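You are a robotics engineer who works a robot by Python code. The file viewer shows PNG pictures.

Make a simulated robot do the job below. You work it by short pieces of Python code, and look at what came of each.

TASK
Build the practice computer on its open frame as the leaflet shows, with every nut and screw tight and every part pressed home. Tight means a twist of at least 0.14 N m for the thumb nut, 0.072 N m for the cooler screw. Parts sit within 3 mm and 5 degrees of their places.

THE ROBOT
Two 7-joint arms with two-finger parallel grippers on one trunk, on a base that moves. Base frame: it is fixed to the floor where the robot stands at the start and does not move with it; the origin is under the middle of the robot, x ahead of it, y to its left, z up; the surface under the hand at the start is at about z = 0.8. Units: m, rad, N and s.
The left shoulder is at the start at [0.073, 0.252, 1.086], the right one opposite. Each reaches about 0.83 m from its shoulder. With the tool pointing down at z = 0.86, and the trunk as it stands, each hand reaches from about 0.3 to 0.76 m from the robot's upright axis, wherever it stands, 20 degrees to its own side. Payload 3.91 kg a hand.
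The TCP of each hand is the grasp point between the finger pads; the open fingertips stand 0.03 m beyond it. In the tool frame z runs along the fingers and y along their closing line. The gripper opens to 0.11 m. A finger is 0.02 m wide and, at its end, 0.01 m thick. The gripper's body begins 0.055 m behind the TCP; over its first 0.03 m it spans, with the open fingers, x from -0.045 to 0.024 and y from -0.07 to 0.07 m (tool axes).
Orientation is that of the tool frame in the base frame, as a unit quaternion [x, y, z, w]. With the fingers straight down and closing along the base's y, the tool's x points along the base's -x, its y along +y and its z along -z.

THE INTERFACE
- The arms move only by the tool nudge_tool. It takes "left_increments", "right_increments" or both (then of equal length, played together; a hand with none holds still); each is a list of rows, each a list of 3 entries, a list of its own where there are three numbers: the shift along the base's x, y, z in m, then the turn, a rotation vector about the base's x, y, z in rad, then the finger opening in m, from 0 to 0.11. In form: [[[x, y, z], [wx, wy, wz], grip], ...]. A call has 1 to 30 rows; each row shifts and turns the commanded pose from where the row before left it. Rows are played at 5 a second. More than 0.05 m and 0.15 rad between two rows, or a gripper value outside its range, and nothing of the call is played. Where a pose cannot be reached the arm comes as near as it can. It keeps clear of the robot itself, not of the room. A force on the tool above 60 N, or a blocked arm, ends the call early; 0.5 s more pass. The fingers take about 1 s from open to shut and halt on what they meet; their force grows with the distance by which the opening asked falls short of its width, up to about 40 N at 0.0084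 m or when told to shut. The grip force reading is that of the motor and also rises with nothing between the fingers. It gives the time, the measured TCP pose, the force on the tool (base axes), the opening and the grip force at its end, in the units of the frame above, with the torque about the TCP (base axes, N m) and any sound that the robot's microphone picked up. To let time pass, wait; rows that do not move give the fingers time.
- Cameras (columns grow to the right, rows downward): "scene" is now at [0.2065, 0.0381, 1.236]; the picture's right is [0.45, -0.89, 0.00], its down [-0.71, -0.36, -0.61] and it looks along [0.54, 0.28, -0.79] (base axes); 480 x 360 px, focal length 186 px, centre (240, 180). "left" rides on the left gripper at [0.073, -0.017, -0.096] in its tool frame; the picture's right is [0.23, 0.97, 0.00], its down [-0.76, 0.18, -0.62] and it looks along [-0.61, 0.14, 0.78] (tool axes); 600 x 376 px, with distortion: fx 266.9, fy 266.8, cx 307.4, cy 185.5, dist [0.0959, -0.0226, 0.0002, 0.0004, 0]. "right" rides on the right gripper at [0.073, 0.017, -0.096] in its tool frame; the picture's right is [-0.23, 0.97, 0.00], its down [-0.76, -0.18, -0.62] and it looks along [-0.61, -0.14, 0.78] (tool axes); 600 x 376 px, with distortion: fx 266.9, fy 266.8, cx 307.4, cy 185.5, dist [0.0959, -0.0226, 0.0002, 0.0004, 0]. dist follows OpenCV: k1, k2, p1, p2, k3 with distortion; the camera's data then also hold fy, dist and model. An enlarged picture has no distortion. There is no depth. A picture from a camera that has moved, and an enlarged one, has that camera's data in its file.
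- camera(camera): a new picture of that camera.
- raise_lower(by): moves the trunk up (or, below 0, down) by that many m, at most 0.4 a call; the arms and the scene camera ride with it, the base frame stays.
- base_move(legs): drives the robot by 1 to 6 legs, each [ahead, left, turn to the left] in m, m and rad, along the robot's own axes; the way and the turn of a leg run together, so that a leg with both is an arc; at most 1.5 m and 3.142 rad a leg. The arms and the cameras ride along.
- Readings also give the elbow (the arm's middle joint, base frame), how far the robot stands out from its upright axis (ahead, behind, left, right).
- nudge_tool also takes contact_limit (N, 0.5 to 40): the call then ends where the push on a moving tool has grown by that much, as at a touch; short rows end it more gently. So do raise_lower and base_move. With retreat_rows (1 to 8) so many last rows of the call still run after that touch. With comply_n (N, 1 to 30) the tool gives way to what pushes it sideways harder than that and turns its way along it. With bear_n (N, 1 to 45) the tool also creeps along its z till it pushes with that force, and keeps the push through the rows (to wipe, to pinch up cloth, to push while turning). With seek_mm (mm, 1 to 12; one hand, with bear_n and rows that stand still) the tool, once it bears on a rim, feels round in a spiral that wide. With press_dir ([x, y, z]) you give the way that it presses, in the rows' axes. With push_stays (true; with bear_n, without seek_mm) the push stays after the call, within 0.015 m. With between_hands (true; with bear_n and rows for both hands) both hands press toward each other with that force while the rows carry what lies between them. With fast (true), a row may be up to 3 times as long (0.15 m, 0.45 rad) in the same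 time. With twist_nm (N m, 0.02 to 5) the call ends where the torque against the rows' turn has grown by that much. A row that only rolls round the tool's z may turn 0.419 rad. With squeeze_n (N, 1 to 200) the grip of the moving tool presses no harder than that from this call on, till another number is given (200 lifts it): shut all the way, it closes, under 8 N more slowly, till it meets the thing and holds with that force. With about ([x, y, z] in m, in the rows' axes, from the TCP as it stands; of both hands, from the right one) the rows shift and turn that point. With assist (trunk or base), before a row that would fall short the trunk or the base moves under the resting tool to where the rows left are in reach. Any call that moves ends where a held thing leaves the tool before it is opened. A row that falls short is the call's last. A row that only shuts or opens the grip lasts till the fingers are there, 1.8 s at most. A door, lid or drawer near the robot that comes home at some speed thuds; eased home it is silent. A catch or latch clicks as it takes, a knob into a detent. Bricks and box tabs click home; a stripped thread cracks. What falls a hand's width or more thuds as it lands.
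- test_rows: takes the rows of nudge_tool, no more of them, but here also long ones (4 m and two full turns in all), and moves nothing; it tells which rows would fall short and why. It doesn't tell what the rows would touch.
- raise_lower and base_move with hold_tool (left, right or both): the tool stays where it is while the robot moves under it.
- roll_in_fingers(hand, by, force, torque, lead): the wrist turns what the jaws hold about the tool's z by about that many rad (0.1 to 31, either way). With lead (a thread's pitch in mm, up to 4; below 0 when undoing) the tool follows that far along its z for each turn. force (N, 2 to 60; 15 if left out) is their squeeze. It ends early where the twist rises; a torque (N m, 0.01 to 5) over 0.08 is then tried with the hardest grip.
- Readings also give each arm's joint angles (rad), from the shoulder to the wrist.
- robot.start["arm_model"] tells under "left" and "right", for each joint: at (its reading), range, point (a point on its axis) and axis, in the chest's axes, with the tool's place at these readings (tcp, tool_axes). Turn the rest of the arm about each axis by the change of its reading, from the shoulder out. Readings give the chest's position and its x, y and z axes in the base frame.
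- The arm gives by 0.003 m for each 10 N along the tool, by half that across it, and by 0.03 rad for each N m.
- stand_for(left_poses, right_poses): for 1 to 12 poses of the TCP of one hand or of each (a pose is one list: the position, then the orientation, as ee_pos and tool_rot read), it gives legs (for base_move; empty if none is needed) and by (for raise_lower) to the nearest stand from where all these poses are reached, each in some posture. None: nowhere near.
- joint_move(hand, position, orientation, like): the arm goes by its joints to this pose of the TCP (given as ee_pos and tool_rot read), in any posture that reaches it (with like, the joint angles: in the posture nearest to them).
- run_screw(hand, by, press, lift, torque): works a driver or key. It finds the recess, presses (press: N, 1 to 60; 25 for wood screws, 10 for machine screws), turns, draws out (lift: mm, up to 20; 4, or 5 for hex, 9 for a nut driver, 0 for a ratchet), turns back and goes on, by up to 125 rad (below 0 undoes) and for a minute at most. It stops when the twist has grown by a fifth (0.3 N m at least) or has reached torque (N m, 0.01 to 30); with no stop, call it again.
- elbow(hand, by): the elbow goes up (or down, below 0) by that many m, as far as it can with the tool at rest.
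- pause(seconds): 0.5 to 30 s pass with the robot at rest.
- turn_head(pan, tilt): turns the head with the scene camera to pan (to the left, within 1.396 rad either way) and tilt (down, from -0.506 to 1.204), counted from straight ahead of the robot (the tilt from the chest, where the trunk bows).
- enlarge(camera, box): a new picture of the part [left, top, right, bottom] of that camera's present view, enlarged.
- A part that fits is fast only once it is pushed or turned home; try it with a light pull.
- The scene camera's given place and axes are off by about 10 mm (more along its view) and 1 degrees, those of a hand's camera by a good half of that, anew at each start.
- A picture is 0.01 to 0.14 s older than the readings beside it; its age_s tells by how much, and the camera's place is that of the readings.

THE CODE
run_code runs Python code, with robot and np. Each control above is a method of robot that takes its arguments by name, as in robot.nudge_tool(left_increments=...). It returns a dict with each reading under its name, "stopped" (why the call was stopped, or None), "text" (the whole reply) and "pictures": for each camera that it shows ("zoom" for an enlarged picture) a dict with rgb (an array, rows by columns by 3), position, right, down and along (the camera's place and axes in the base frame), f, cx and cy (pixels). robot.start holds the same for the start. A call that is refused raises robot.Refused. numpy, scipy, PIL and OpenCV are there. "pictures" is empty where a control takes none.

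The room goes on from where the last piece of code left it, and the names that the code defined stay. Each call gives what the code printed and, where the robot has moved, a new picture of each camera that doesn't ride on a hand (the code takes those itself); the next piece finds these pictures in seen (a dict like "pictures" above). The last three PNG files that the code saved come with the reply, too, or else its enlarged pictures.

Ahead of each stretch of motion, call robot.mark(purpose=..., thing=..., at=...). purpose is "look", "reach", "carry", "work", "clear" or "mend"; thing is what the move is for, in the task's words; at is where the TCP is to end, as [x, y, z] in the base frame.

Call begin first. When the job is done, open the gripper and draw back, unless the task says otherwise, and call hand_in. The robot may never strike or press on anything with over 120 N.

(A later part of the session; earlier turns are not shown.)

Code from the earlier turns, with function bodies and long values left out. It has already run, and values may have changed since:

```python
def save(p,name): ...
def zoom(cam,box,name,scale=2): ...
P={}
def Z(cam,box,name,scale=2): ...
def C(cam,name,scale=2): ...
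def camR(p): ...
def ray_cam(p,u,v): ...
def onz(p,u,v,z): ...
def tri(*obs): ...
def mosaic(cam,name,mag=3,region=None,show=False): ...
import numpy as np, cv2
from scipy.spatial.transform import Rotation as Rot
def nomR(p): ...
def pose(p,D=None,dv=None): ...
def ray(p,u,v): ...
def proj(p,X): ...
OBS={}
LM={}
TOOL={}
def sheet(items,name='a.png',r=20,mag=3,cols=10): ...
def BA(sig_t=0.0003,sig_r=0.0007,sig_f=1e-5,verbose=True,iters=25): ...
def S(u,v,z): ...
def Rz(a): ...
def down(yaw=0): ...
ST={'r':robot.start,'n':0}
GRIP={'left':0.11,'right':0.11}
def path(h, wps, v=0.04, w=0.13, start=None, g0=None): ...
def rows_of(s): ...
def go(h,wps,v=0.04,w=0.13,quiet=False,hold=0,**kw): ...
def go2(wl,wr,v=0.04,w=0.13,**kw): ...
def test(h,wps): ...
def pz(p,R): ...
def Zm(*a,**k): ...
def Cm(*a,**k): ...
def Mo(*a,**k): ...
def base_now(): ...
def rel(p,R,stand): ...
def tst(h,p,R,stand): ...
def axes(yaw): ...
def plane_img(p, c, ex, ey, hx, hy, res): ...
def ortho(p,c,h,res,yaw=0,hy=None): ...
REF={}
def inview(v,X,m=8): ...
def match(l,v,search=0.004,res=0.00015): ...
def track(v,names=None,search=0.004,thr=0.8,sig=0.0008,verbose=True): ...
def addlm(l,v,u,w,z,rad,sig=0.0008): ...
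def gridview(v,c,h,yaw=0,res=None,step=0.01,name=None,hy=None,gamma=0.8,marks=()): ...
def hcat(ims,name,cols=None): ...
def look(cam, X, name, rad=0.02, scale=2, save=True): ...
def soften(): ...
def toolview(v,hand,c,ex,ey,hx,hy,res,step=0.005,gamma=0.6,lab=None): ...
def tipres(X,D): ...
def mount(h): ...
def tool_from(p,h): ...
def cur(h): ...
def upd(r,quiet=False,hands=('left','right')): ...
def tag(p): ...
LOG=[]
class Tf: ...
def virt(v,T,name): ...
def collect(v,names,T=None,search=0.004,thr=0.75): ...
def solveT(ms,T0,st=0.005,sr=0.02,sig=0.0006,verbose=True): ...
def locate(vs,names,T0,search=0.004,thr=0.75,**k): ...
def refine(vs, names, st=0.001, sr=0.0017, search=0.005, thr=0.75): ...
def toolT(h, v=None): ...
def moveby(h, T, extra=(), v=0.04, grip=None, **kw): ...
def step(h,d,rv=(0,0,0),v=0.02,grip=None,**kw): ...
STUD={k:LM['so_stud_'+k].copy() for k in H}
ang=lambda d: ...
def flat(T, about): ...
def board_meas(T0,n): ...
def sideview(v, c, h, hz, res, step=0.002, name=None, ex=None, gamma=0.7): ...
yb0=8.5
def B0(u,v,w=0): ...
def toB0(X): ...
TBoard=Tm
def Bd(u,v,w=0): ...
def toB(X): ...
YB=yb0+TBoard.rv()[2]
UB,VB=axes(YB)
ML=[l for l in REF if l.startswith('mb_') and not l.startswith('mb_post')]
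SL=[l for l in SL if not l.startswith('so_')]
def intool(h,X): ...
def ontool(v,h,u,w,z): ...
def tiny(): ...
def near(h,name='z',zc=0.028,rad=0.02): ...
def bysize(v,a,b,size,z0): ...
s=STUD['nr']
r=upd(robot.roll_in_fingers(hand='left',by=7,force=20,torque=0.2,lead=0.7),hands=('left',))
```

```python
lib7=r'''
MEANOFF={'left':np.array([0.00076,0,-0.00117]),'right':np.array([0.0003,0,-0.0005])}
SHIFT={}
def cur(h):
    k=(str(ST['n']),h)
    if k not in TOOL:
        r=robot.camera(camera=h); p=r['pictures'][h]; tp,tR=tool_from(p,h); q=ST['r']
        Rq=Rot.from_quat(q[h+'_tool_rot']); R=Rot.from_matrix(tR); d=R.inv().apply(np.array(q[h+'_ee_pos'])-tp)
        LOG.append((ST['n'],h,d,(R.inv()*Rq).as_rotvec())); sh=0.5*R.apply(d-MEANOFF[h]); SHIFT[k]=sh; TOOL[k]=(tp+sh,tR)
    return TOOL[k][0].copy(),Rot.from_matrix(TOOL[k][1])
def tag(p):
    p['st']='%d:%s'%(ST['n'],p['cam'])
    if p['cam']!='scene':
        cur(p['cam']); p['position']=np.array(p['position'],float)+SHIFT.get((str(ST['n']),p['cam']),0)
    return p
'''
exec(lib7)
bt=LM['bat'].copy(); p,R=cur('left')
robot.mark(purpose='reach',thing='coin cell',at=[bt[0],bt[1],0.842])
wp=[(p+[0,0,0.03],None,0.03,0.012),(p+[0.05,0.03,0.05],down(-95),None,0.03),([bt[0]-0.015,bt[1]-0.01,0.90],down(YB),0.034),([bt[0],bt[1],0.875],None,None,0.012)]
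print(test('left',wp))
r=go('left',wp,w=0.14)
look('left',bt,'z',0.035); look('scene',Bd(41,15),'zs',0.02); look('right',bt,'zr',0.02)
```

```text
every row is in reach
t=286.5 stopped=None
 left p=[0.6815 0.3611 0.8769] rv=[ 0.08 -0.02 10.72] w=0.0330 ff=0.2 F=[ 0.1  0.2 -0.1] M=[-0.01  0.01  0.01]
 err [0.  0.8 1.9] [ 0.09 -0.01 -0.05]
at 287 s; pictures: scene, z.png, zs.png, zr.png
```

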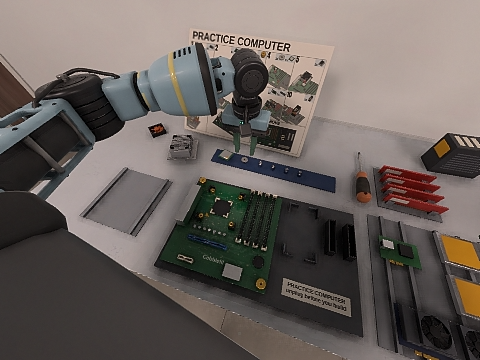

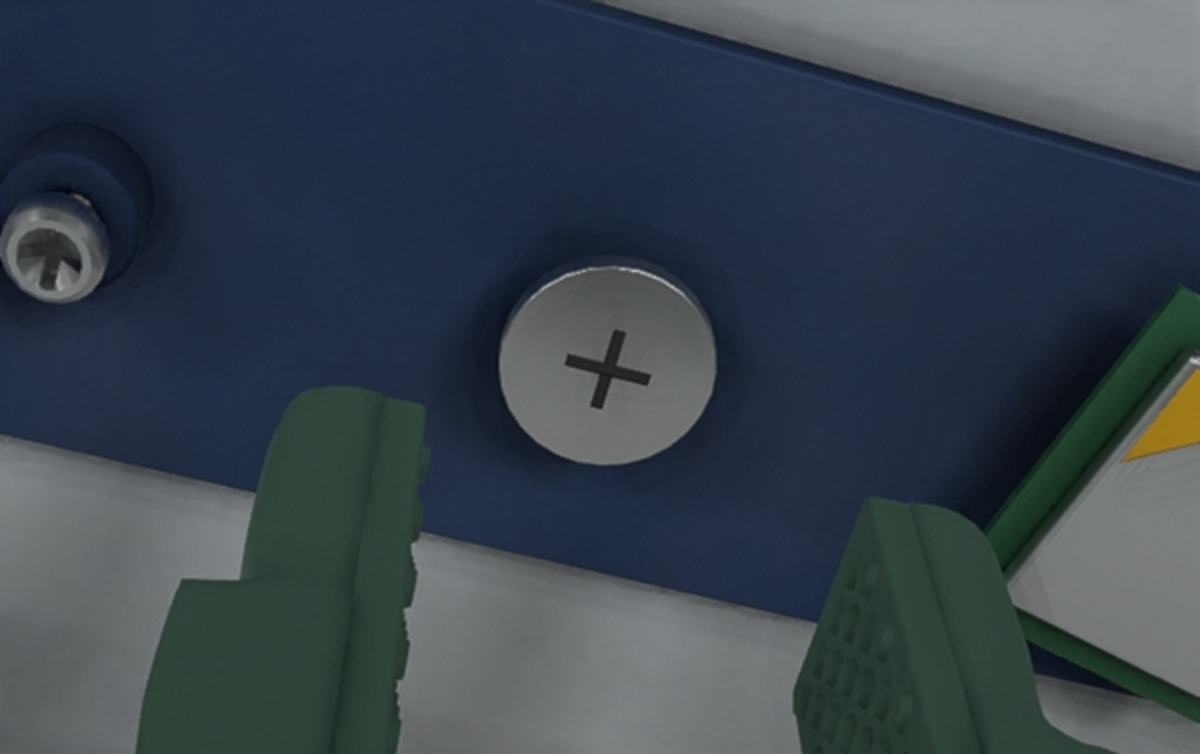

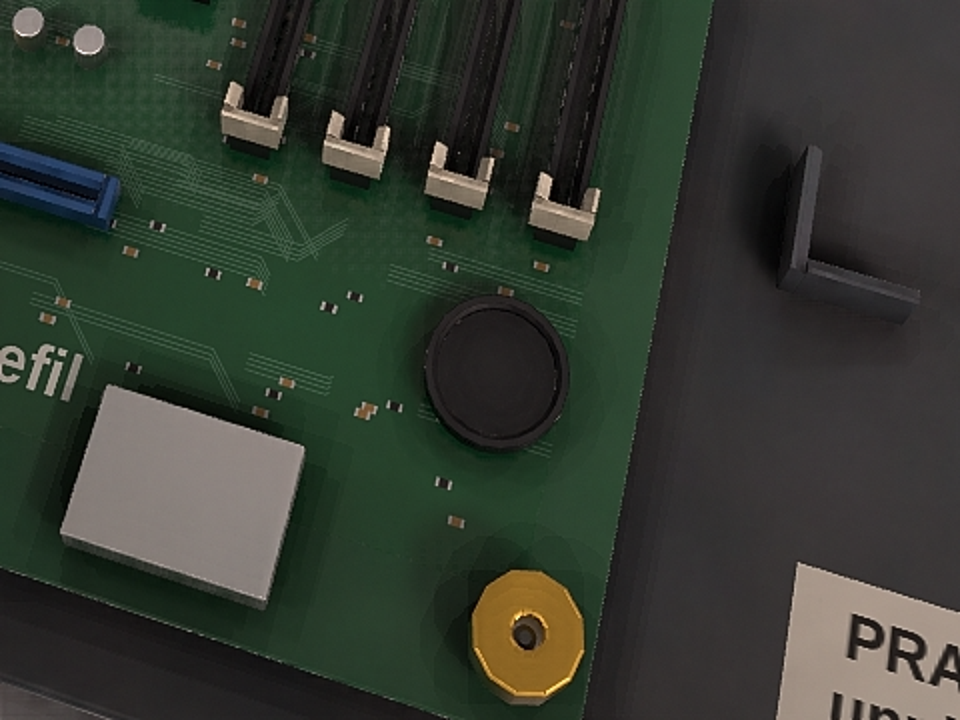

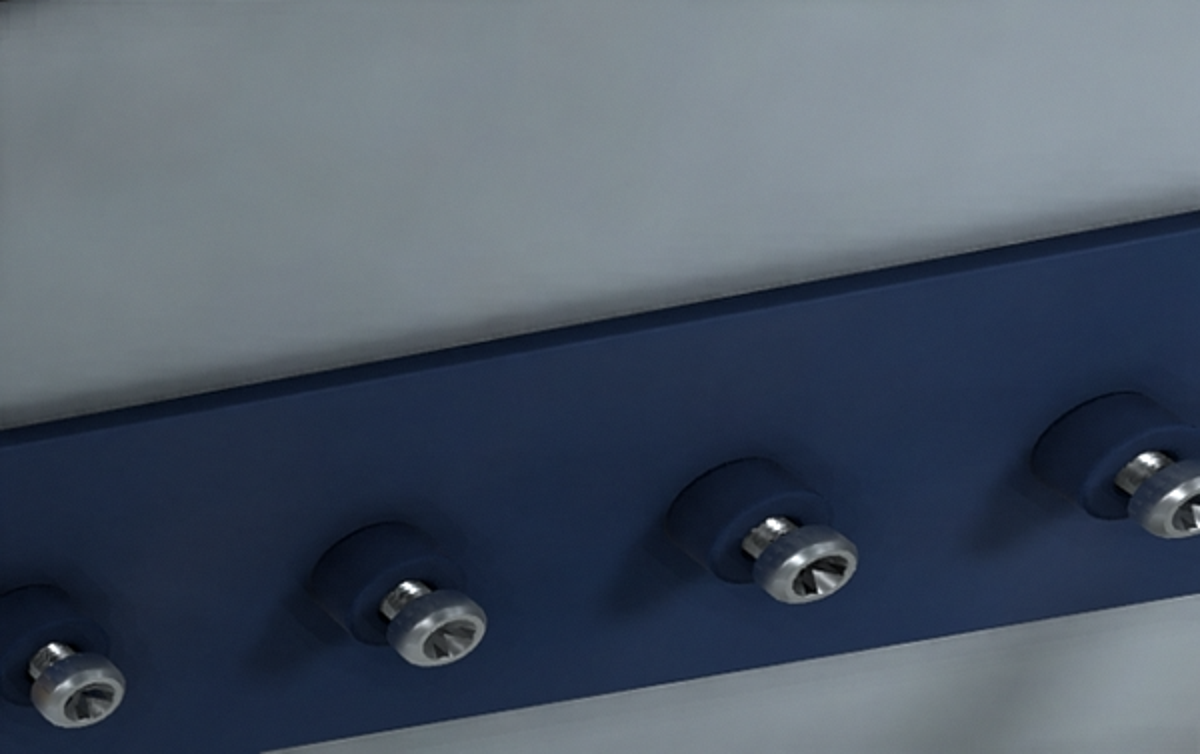

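```python
Mo('scene','Sc',5,(150,140,365,320)); SL=[l for l in SL if not l.startswith('nut')]
refine(['Sc'],SL)
dT=locate(['Sc'],ML,Tf(),st=0.002,sr=0.003); print(dT.rv(),(dT(Bd(0,0))-Bd(0,0))*1000,(dT(Bd(197,201))-Bd(197,201))*1000)
look('scene',bt,'zb',0.02,save=False)
hcat([gridview('zs',Bd(41,15,3),0.016,YB,res=0.00008,step=0.002,gamma=0.5),gridview('mL0',Bd(41,15,3),0.016,YB,res=0.00008,step=0.002,gamma=0.5),gridview('mS0' if 'mS0' in P else virt('S0',TBoard.inv(),'mS0'),Bd(41,15,3),0.016,YB,res=0.00008,step=0.002,gamma=0.5),sideview('zb',bt,0.016,0.016,0.00008)],'a')
```

```text
refine 27:scene n 9 med 0.19 out [] [ 0.2  0.1 -0.  -0.1 -0.1  0. ]
fit n 9 med 0.29 out [] dx [-0.8 -1.4  1.   0.2  0.2 -3.2] sd [0.3 0.2 0.7 2.9 2.8 1.6]
[ 0.0115  0.0111 -0.1834] [-1.2019 -1.1667  1.0127] [-0.4526 -1.6673  1.0293]
at 287 s; pictures: a.png
```

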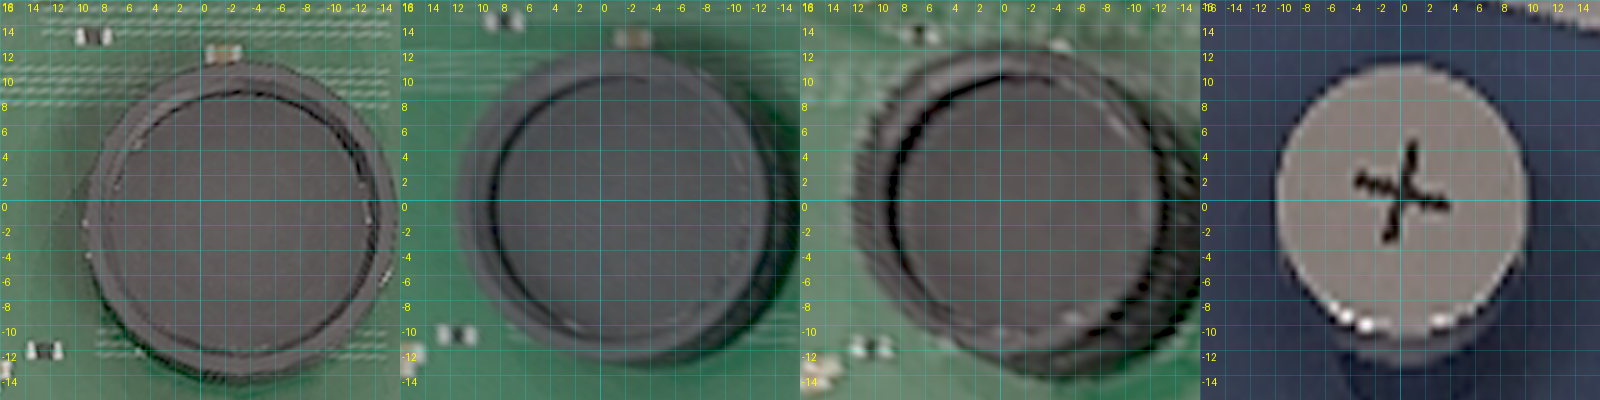

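```python
def applyB(dT):
    global TBoard,YB,UB,VB
    TBoard=dT*TBoard; YB=yb0+TBoard.rv()[2]; UB,VB=axes(YB)
    for v in [v for v in P if v.startswith('m') and v[1:] in P]: virt(v[1:],TBoard.inv(),v); P[v]['st']='fixed'
    for l in [l for l in REF if l.startswith('mb_')]: LM[l]=TBoard(LM[l[1:]])
dT=locate(['Sc'],ML,Tf(),st=np.array([0.002,0.002,0.0002]),sr=np.array([0.0005,0.0005,0.004])); dT=flat(dT,Bd(100,100)); dT.t[2]=0
applyB(dT); print(YB,Bd(0,0)-STUD['nr'],Bd(197.2,201)-STUD['fl'])
zz=bysize('z',(499,367),(716,368),0.020,0.8145); print(zz, onz('z',608,369,zz), bt)
a=onz('z',608,369,0.8145); print(intool('left',a))
r=go('left',[(a+[0,0,0.033],None,0.028,0.012),(a+[0,0,0.0284],None,None,0.003)])
near('left'); look('scene',bt,'zs',0.02)
```

```text
fit n 9 med 0.46 out [] dx [-0.5 -1.2  0.1  0.  -0.  -3.5] sd [0.1 0.1 0.2 0.5 0.5 1.7]
10.569586259705343 [-0.0009 -0.      0.0017] [-0.0002 -0.0008  0.0017]
0.8137860020098766 [0.6812 0.3608 0.8138] [0.6814 0.3603 0.8145]
[ 0.6682 -0.4149 62.4451]
t=287.9 stopped=None
 left p=[0.6802 0.3599 0.8422] rv=[ 0.18  0.   10.73] w=0.0285 ff=0.0 F=[-0.7 -0.8 -0.3] M=[-0.02 -0.01  0.01]
 err [-0.7 -0.7 -0.7] [0.09 0.03 0.01]
at 288 s; pictures: scene, z.png, zs.png
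```

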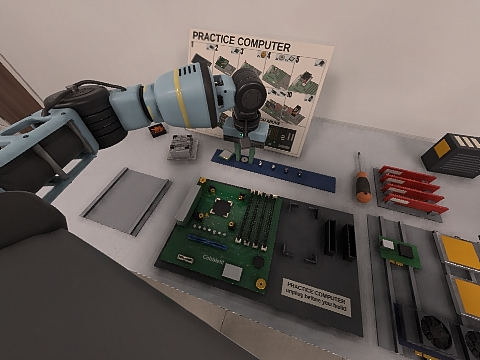

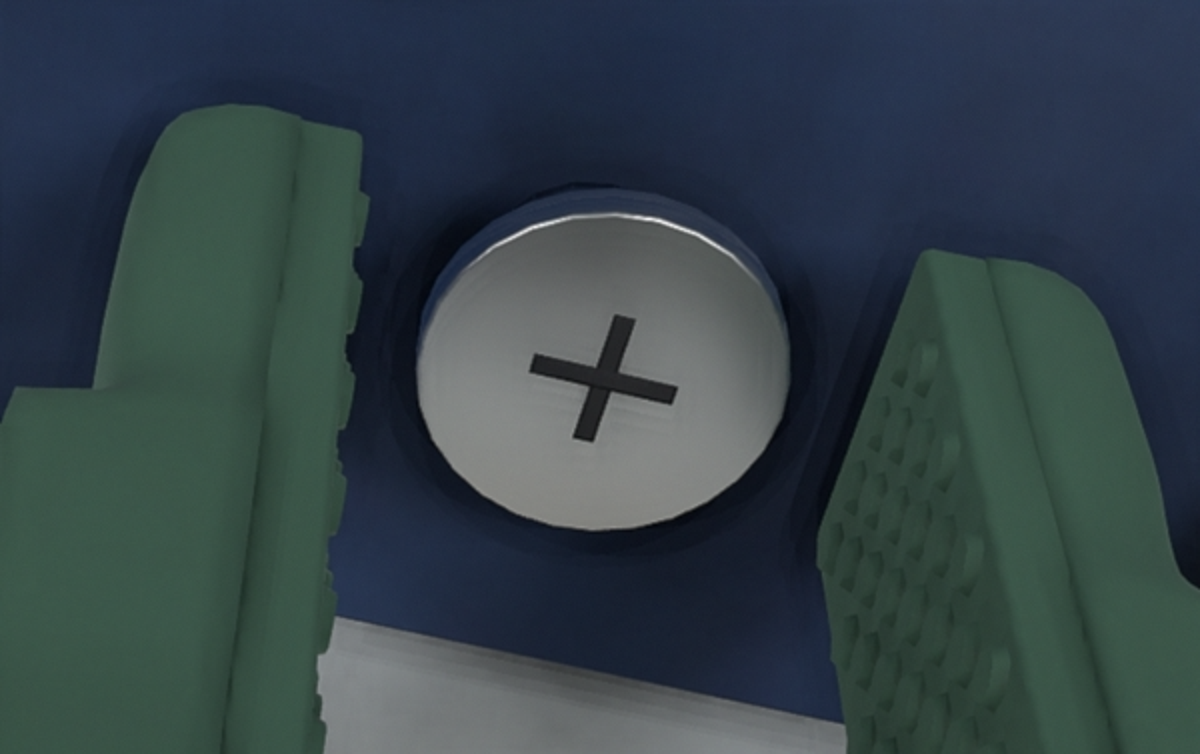

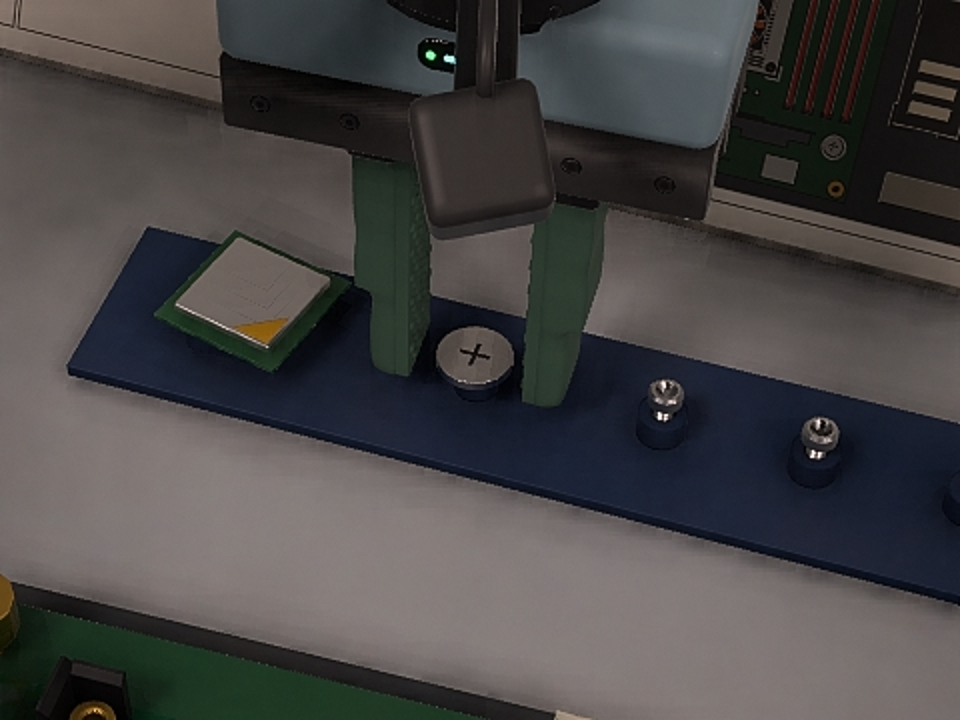

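```python
zz=bysize('z',(417,378),(790,378),0.020,0.8145); print(zz,intool('left',onz('z',604,379,zz)))
b,e=tri(('z',604,379),('zs',476,355)); f1,e1=tri(('z',361,132),('zs',522,403)); f2,e2=tri(('z',928,251),('zs',411,373))
print(intool('left',b),intool('left',f1),intool('left',f2),e,e1,e2)
print(intool('left',ontool('z','left',361,132,0.03)),intool('left',ontool('z','left',928,251,0.03)),intool('left',ontool('z','left',604,379,0.028))); tiny()
```

```text
0.8130676858289959 [-0.8335  0.2753 29.1325]
[ 2.9936 -1.107  22.8482] [ 11.2309 -15.5649  27.867 ] [13.9126 12.7999 22.613 ] [0.0002 0.0002] [0.0003 0.0003] [0. 0.]
[ 10.2263 -15.1803  30.    ] [10.0602 15.0078 30.    ] [-0.142   0.0715 28.    ]
at 288 s; pictures: tiny.png
```

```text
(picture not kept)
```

```python
ims=[]
for v,w in(('L0',0.11),('L2',0.045),('z',0.028)):
    for s_ in(-1,1): ims.append(toolview(v,'left',(0.01,s_*w/2,0.03),(0,1,0),(-1,0,0),0.004,0.004,0.000028,step=0.001,gamma=0.5))
hcat(ims,'a',6)
```

```text
at 288 s; pictures: a.png
```

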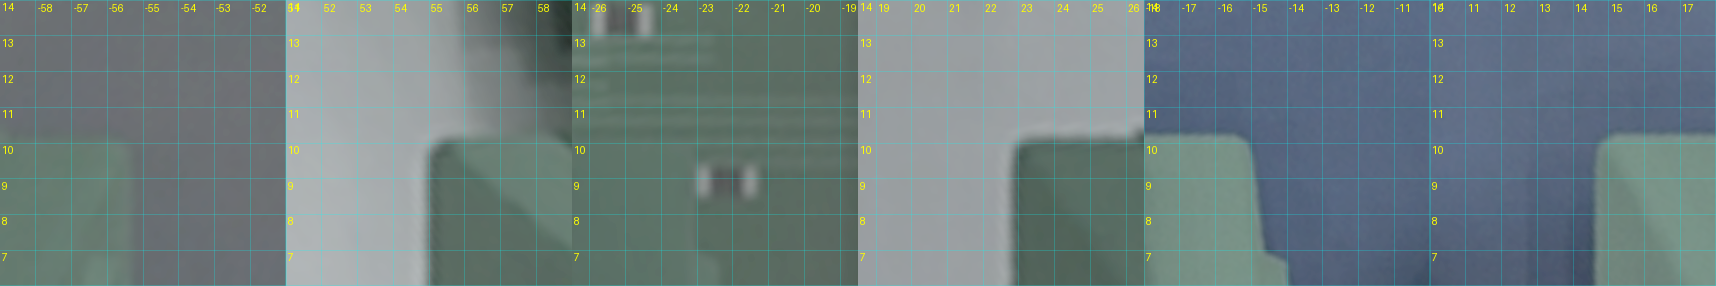

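```python
r=go('left',[(None,None,0.0)],squeeze_n=15)
hb=onz('zs',0,0,0.8) if False else None
# holder centre from the board map (measured before the 1 mm settling was applied)
hb=Bd(40.4,13.2,4.5); print(hb)
robot.mark(purpose='carry',thing='coin cell',at=[hb[0],hb[1],0.857])
p,R=cur('left')
r=go('left',[(p+[0,0,0.016],None,None,0.008),(p+[-0.03,-0.02,0.05],None,None,0.03),([hb[0]+0.01,hb[1]+0.005,0.888],down(YB),None),([hb[0],hb[1],0.872],None,None,0.01)])
near('left',rad=0.025,zc=0.038)
```

```text
t=289.4 stopped=None
 left p=[0.6802 0.36   0.8421] rv=[ 0.18  0.01 10.74] w=0.0189 ff=11.8 F=[0.3 0.2 0.6] M=[ 0.01  0.03 -0.02]
 >> left_mean force: [0.16, 0.09, -0.15] | right_mean force: [-0.04, -0.12, 0.12]
 err [ 0.   0.  -0.1] [0.01 0.01 0.  ]
[0.4236 0.2043 0.8271]
t=292.7 stopped=None
 left p=[0.4246 0.2046 0.8708] rv=[-0.26 -0.12 10.89] w=0.0189 ff=11.5 F=[0.2 0.  0.3] M=[ 0.   -0.02 -0.02]
 err [ 1.   0.3 -1.2] [-0.25 -0.14  0.32]
at 293 s; pictures: scene, z.png
```

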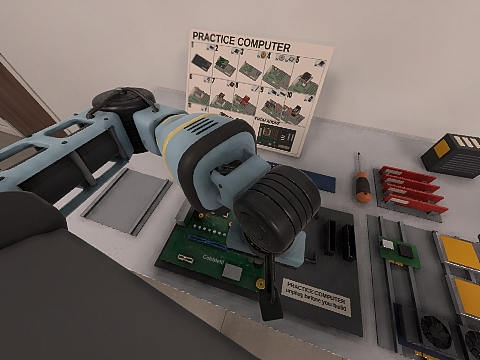

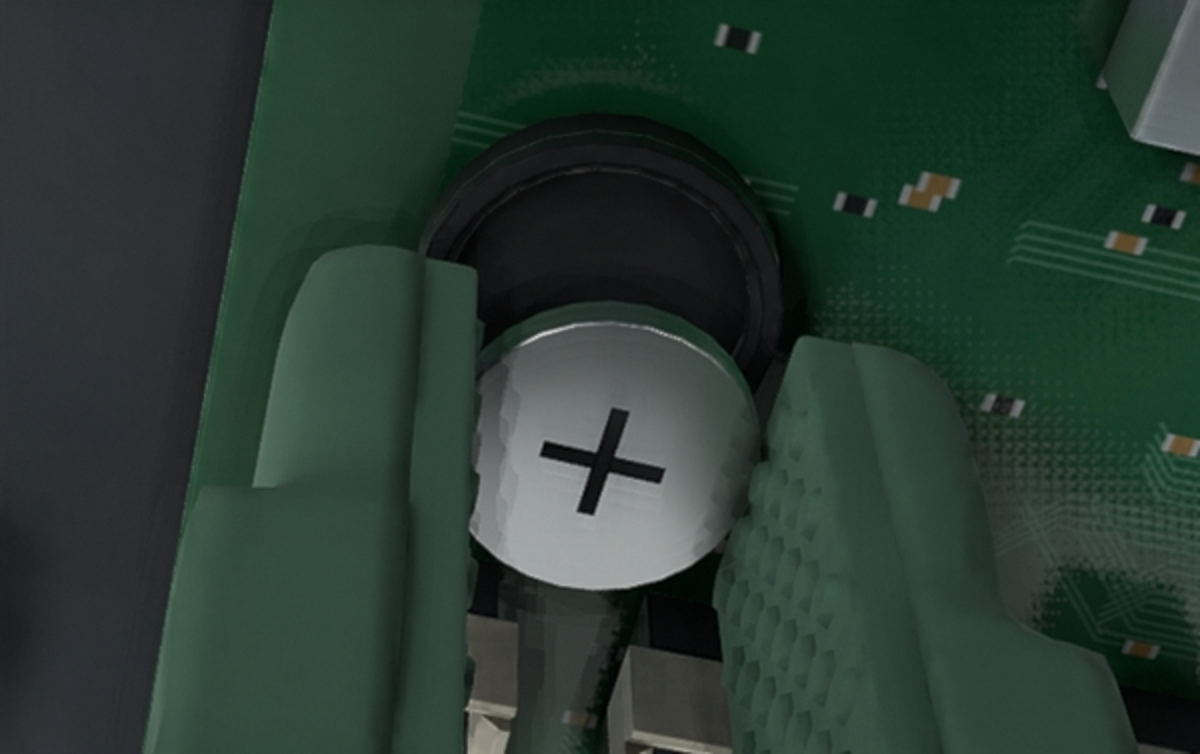

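```python
def addB(l,v,u,w,rad,z=0):
    # landmark on the mounted board, seen in view v (a fixed reference)
    X=Bd(u,w,z); LM[l]=X; REF[l]=(v,rad); OBS[(v,l)]=(*proj(v,X),0.0008); LM[l[1:]]=B0(u,w,z)
    if l not in ML: ML.append(l)
for i,(u,w,rad) in enumerate([(29,33,0.004),(31,28,0.003),(21,17.5,0.003),(41,41,0.004),(16.5,14,0.003),(43.5,29,0.003)]): addB('mb_n%d'%i,'mL0',u,w,rad)
Mo('left','Ld',3,(150,0,600,240)); refine(['Ld'],ML,thr=0.7,search=0.003)
bt_t=ontool('z','left',603,462,0.029); print(toolT('left').inv()(bt_t)*1000,bt_t,hb,toolT('left').t)
hcat([gridview('z',hb,0.016,0,res=0.00006,step=0.002,gamma=0.5,marks=[bt_t]),gridview('Sc',hb,0.016,0,res=0.00006,step=0.002,gamma=0.5)],'a')
```

```text
refine 30:left n 8 med 0.49 out [] [ 0.6  0.4 -0.5  0.3 -0.1 -1.2]
[-0.8744  0.2393 29.    ] [0.4261 0.2052 0.8413] [0.4236 0.2043 0.8271] [0.4252 0.205  0.8703]
at 293 s; pictures: a.png
```

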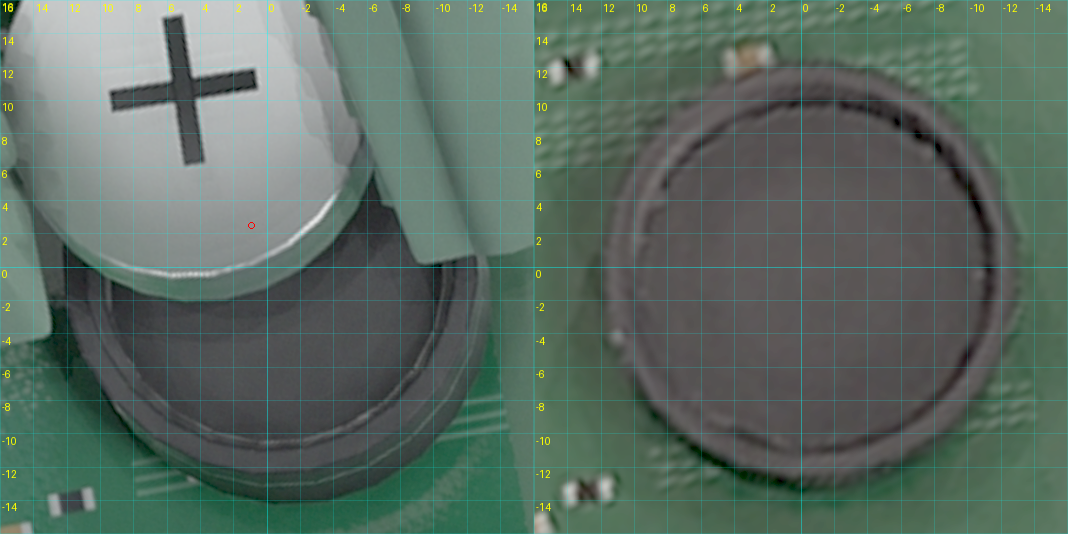

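```python
p,R=cur('left'); q=p+[-0.0025,-0.0011,0]
r=go('left',[(q+[0,0,-0.007],None,None,0.003),(q+[0,0,-0.016],None,None,0.001)],contact_limit=2.5)
near('left',rad=0.025,zc=0.038)
Mo('left','Ld',3,(150,0,600,240)); refine(['Ld'],ML,thr=0.7,search=0.003)
bt_t=ontool('z','left',603,462,0.029); print(bt_t-hb,toolT('left').t)
```

```text
t=295.4 stopped=stopped in row 11 (left hand): the force on the tool changed by as much as was asked; the commanded pose now lies on the row's line, as far along as the tool got
 left p=[0.4225 0.2038 0.8604] rv=[-0.07 -0.2  10.66] w=0.0189 ff=12.2 F=[-1.1 -0.4  0.3] M=[-0.01 -0.03  0.01]
 >> stopped in row 11 (left hand): the force on the tool changed by as much as was asked; the commanded pose now lies on the row's line, as far along as the tool got
 err [0.4 0.3 5.6] [ 0.2  -0.06 -0.22]
refine 31:left n 4 med 0.31 out [] [ 0.5 -0.3 -1.  -0.8 -0.2  0.3]
[ 0.0003 -0.0006  0.0033] [0.423  0.2034 0.8594]
at 295 s; pictures: scene, z.png
```

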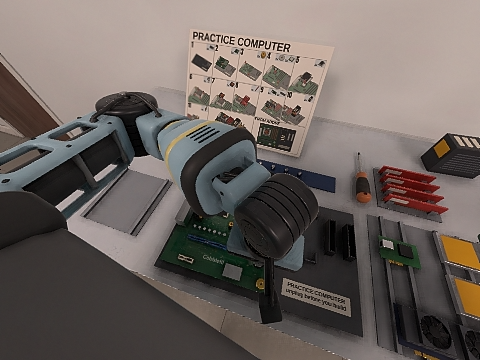

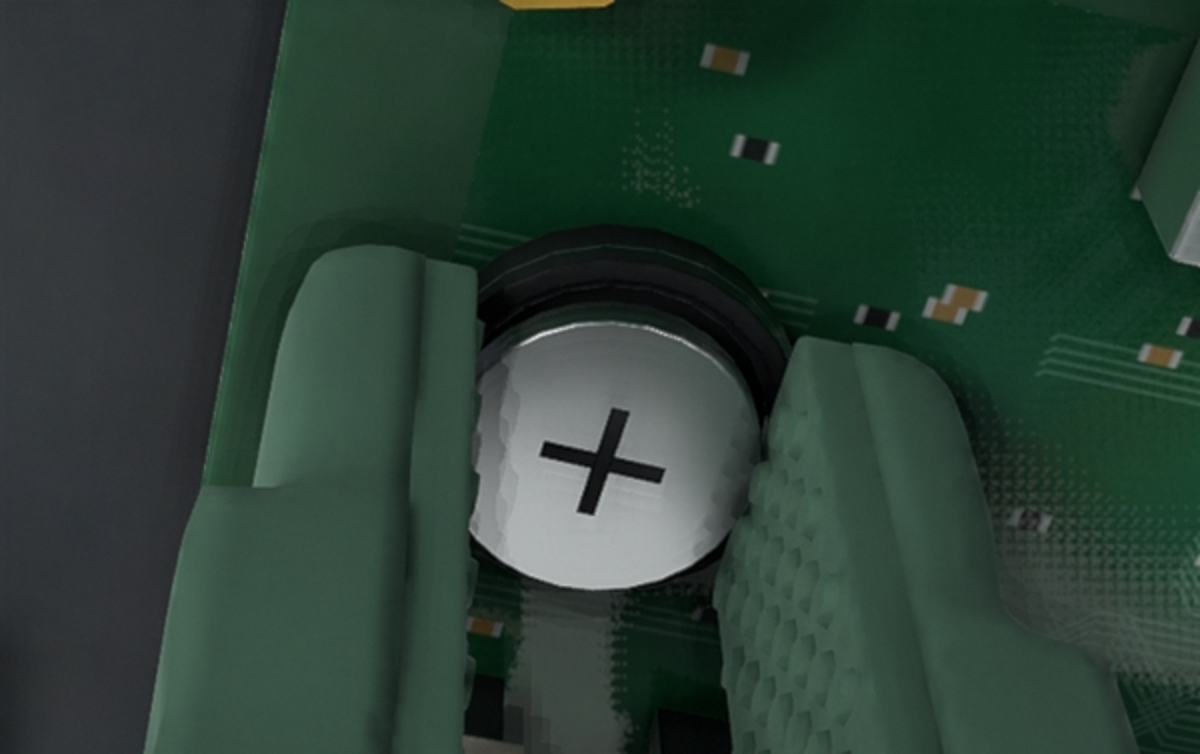

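```python
p,R=cur('left'); q=p+[-0.0007,-0.0002,0]
r=go('left',[(q,None,None),(q+[0,0,-0.005],None,None,0.0008)],contact_limit=4)
near('left',rad=0.025,zc=0.038)
Mo('left','Ld',3,(150,0,600,240)); refine(['Ld'],ML,thr=0.7,search=0.003)
bt_t=ontool('z','left',603,462,0.029); print(bt_t-hb,toolT('left').t)
```

```text
t=296.8 stopped=stopped in row 4 (left hand): the force on the tool changed by as much as was asked; the commanded pose now lies on the row's line, as far along as the tool got
 left p=[0.4216 0.2041 0.8604] rv=[-0.16  0.02 10.71] w=0.0189 ff=12.2 F=[0.6 0.3 1.8] M=[ 0.06  0.   -0.01]
 >> stopped in row 4 (left hand): the force on the tool changed by as much as was asked; the commanded pose now lies on the row's line, as far along as the tool got
 err [-0.1  0.5  5. ] [-0.11  0.2   0.05]
refine 32:left n 4 med 0.36 out [] [ 0.9 -0.8 -1.  -0.5 -0.3 -0.6]
[-0.0002 -0.0008  0.0033] [0.4226 0.2033 0.8595]
at 297 s; pictures: scene, z.png
```

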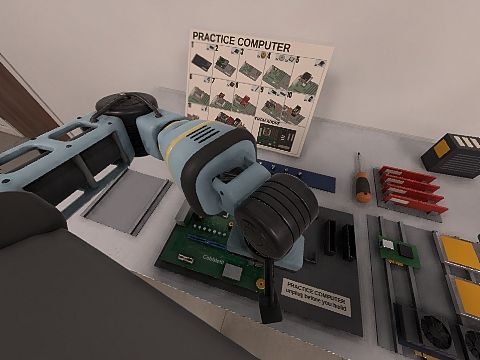

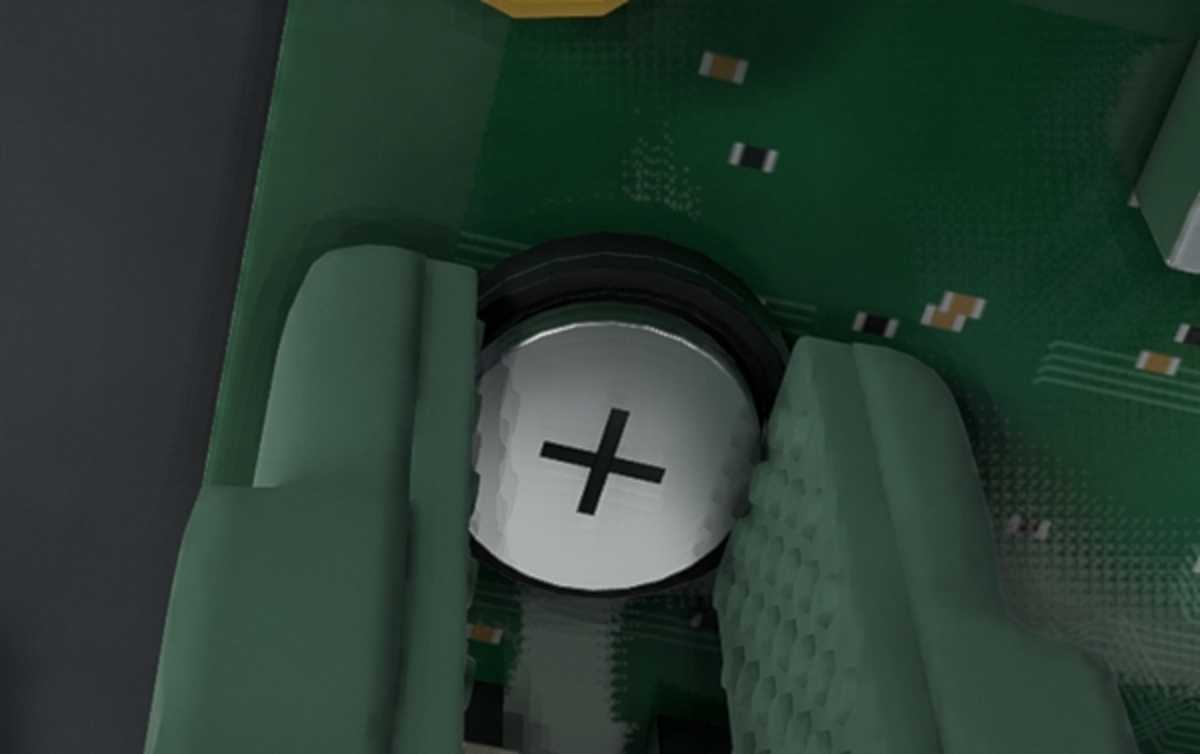

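```python
robot.mark(purpose='work',thing='coin cell',at=[hb[0],hb[1],0.857])
p,R=cur('left'); q=p+[0.0,0.0005,0]
r=go('left',[(q,None,None),(q+[0,0,-0.006],None,None,0.001)],contact_limit=10)
near('left',rad=0.025,zc=0.038)
Mo('left','Ld',3,(150,0,600,240)); refine(['Ld'],ML,thr=0.7,search=0.003); print(toolT('left').t)
```

```text
t=298.5 stopped=stopped in row 6 (left hand): the force on the tool changed by as much as was asked; the commanded pose now lies on the row's line, as far along as the tool got
 left p=[0.4221 0.2037 0.8601] rv=[-0.34 -0.19 10.75] w=0.0189 ff=12.2 F=[0.8 0.4 0.1] M=[ 0.01  0.   -0.04]
 >> stopped in row 6 (left hand): the force on the tool changed by as much as was asked; the commanded pose now lies on the row's line, as far along as the tool got
 err [ 0.5 -0.9  5.6] [-0.16 -0.22  0.04]
refine 33:left n 4 med 0.43 out [] [ 0.3 -0.  -0.6  0.  -0.1 -1.3]
[0.4224 0.2036 0.8595]
at 298 s; pictures: scene, z.png
```

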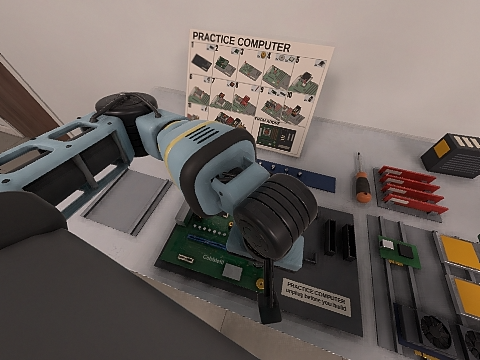

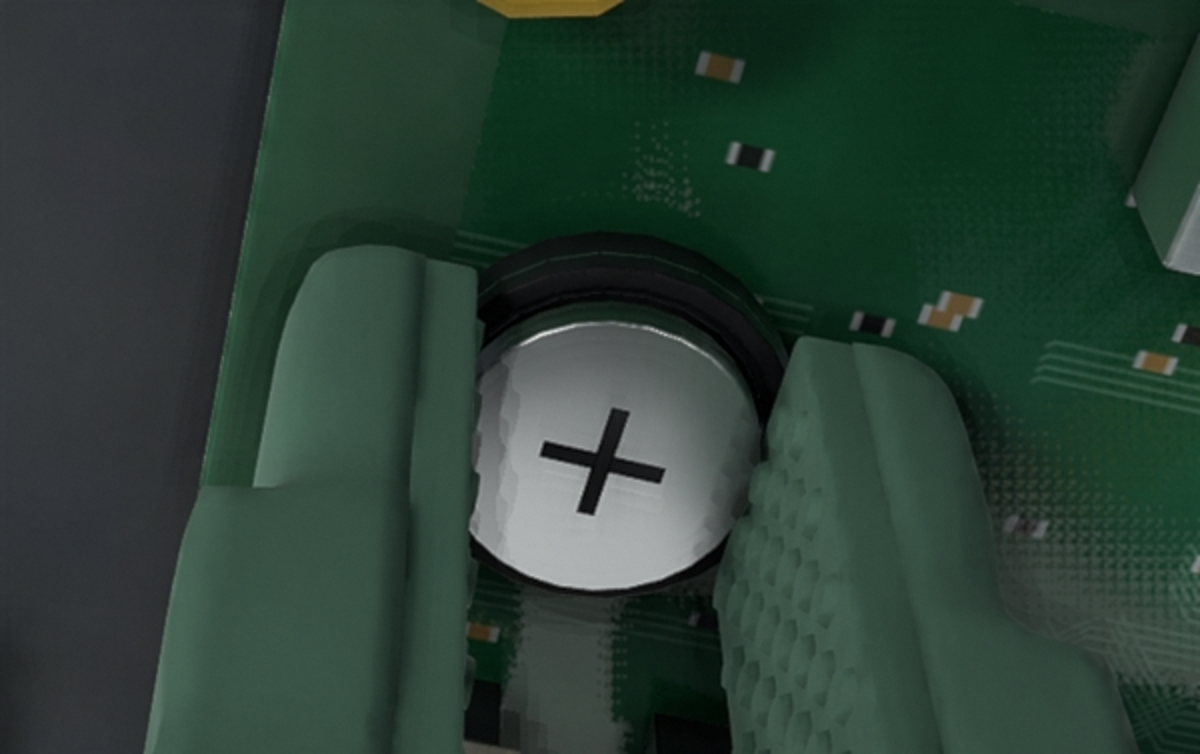

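```python
p,R=cur('left')
r=go('left',[(p+[0,0,0.0003],None,0.026),(None,None,0.026),(None,None,0.026),(p+[0,0,0.007],None,None,0.004)])
near('left',rad=0.025,zc=0.038)
```

```text
t=300.0 stopped=None
 left p=[0.4216 0.2042 0.8672] rv=[-0.27 -0.18 10.68] w=0.0262 ff=0.0 F=[-0.3  0.5  1. ] M=[-0.01 -0.03  0.  ]
 err [-0.5  0.5  0.2] [ 0.07  0.02 -0.08]
at 300 s; pictures: scene, z.png
```

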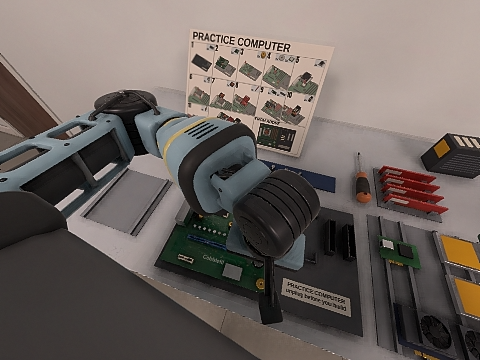

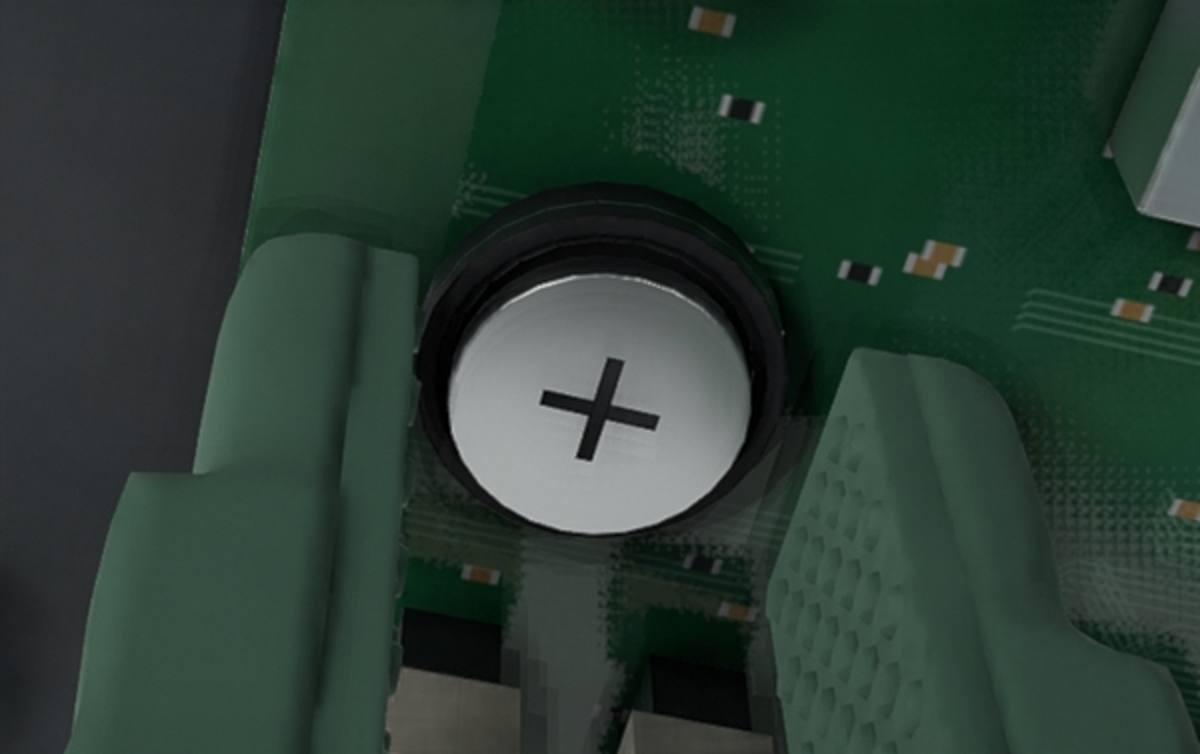

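```python
Mo('left','Ld',3,(150,0,600,240)); refine(['Ld'],ML,thr=0.7,search=0.003)
zz=bysize('z',(448,405),(751,405),0.020,0.83); print(zz,onz('z',599,410,zz)-hb,toolT('left').t)
hcat([gridview('z',hb,0.016,0,res=0.00005,step=0.002,gamma=0.45),gridview('z',hb+[0,0,0.0033],0.016,0,res=0.00005,step=0.002,gamma=0.45)],'a')
```

```text
refine 34:left n 5 med 0.22 out [] [ 0.7 -0.5 -0.7 -0.5 -0.2 -0.2]
0.830093821993428 [ 0.0003 -0.0003  0.0029] [0.4224 0.2036 0.8665]
at 300 s; pictures: a.png
```

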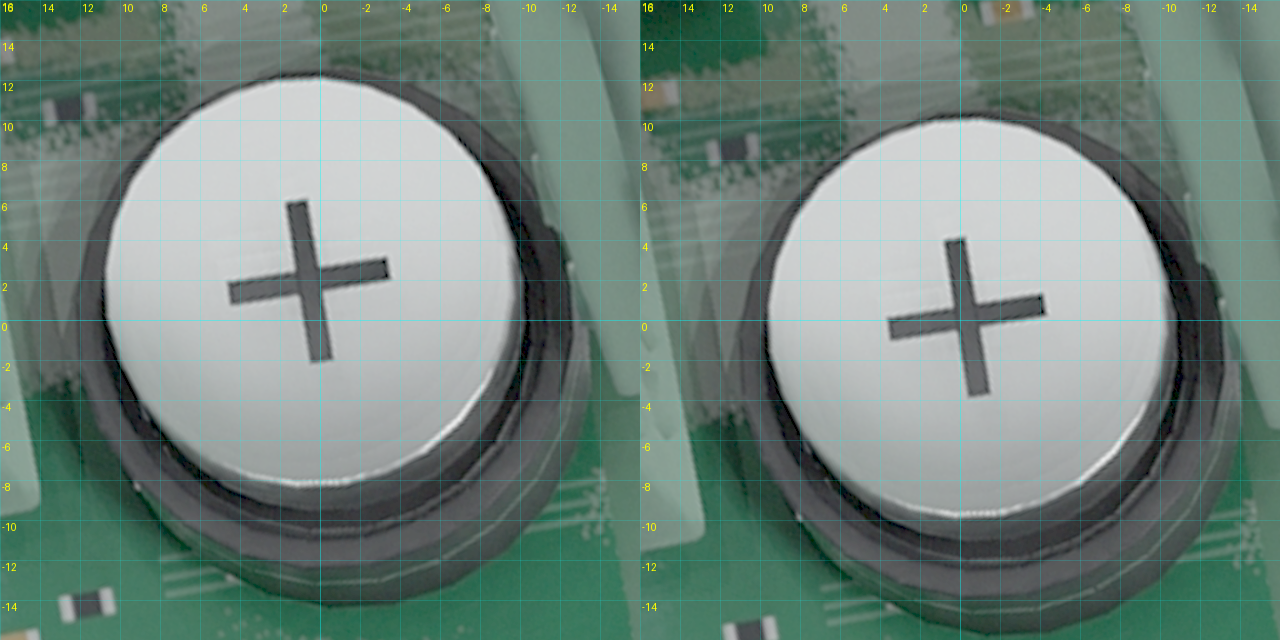

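```python
p,R=cur('left'); d=onz('z',599,410,0.8304)-toolT('left').t; d[2]=0; print(d)
r=go('left',[(p+d,None,0.0),(None,None,0.0)],squeeze_n=20)
r=go('left',[(p+d+[0,0,-0.004],None,None,0.002),(p+d+[0,0,-0.018],None,None,0.001)],contact_limit=20)
near('left',rad=0.025,zc=0.038)
Mo('left','Ld',3,(150,0,600,240)); refine(['Ld'],ML,thr=0.7,search=0.003); print(toolT('left').t)
```

```text
[0.0014 0.0004 0.    ]
t=300.9 stopped=None
 left p=[0.4228 0.2039 0.8669] rv=[-0.4  -0.27 10.72] w=0.0066 ff=0.0 F=[-0.3  0.2  0.4] M=[ 0.01  0.   -0.01]
 err [-0.2 -0.6 -0.3] [-0.13 -0.1   0.05]
t=304.4 stopped=stopped in row 14 (left hand): the force on the tool changed by as much as was asked; the commanded pose now lies on the row's line, as far along as the tool got
 left p=[0.4241 0.2039 0.8611] rv=[-0.38 -0.35 10.72] w=0.0000 ff=4.6 F=[1.2 0.8 2.8] M=[ 0.    0.01 -0.02]
 >> heard: snap | stopped in row 14 (left hand): the force on the tool changed by as much as was asked; the commanded pose now lies on the row's line, as far along as the tool got
 err [ 1.1 -0.6 11.8] [ 0.03 -0.07 -0.  ]
refine 36:left n 6 med 0.16 out [] [ 0.5  0.4 -0.2  0.2 -0.  -0.5]
[0.4246 0.2044 0.8608]
at 304 s; pictures: scene, z.png
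```

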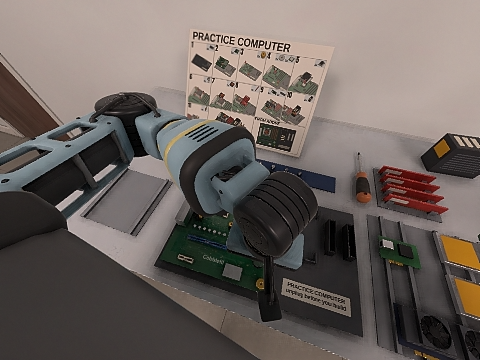

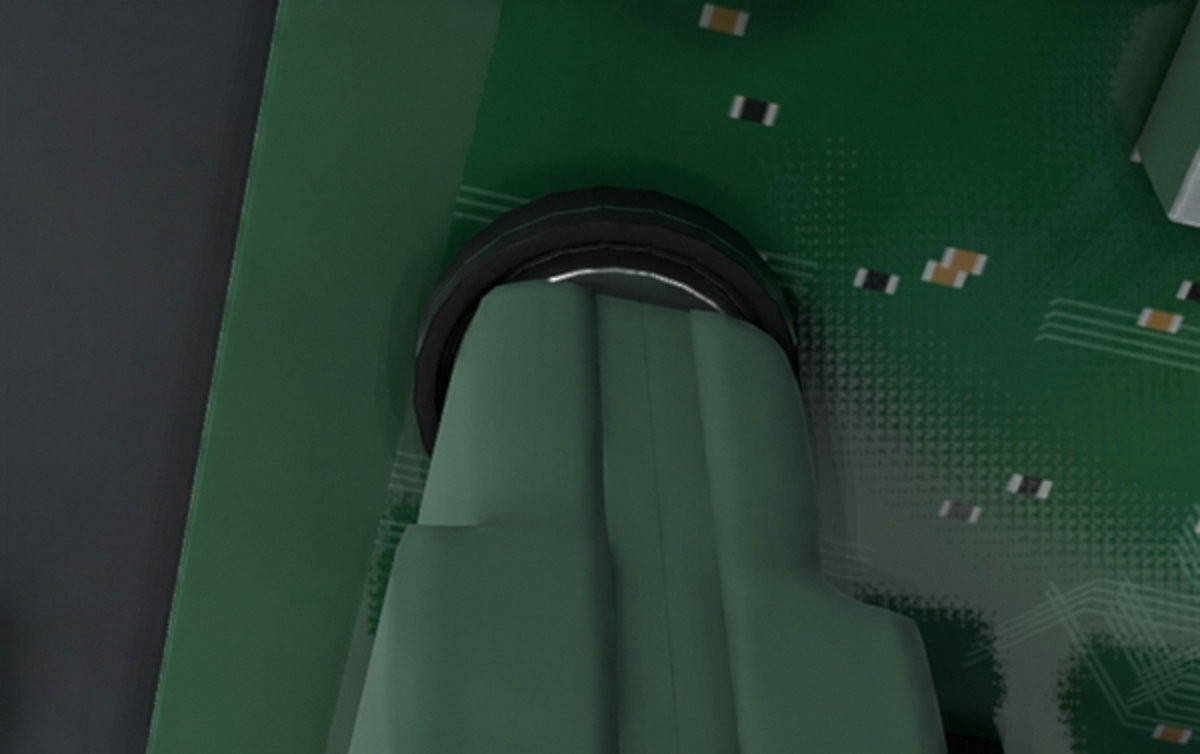

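```python
zc=LM['cpu_tri'][2]; print(LM['cpu_tri'])
cc=np.array([0.6815,0.4215,zc])
look('scene',cc,'zc',0.02,save=False)
ims=[gridview(v,cc,0.03,0,res=0.00012,step=0.005) for v in('L1','R1','zc')]
ims+=[gridview(v,Bd(138.8,128.8,w),0.03,YB,res=0.00012,step=0.005) for v,w in(('mL3',3),('mL2',3),('mL0',3))]
hcat(ims,'a',3)
```

```text
[0.6636 0.4127 0.8152]
Traceback (most recent call last):
  File "code73", line 6, in <module>
    ims+=[gridview(v,Bd(138.8,128.8,w),0.03,YB,res=0.00012,step=0.005) for v,w in(('mL3',3),('mL2',3),('mL0',3))]
          ~~~~~~~~^^^^^^^^^^^^^^^^^^^^^^^^^^^^^^^^^^^^^^^^^^^^^^^^^^^^
KeyError: 'mL3'
at 304 s; pictures: 601_zoom.png
```

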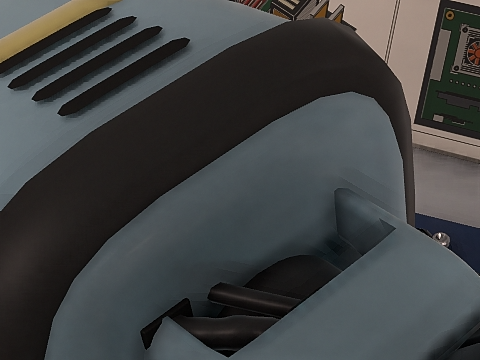

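```python
virt('L3',TBoard.inv(),'mL3'); P['mL3']['st']='fixed'
ims=[gridview(v,cc,0.03,0,res=0.00012,step=0.005) for v in('L1','R1','S1')]
ims+=[gridview(v,Bd(138.8,128.8,w),0.03,YB,res=0.00012,step=0.005) for v,w in(('mL3',3),('mL2',3),('mL0',3))]
hcat(ims,'a',3)
```

```text
at 304 s; pictures: a.png
```

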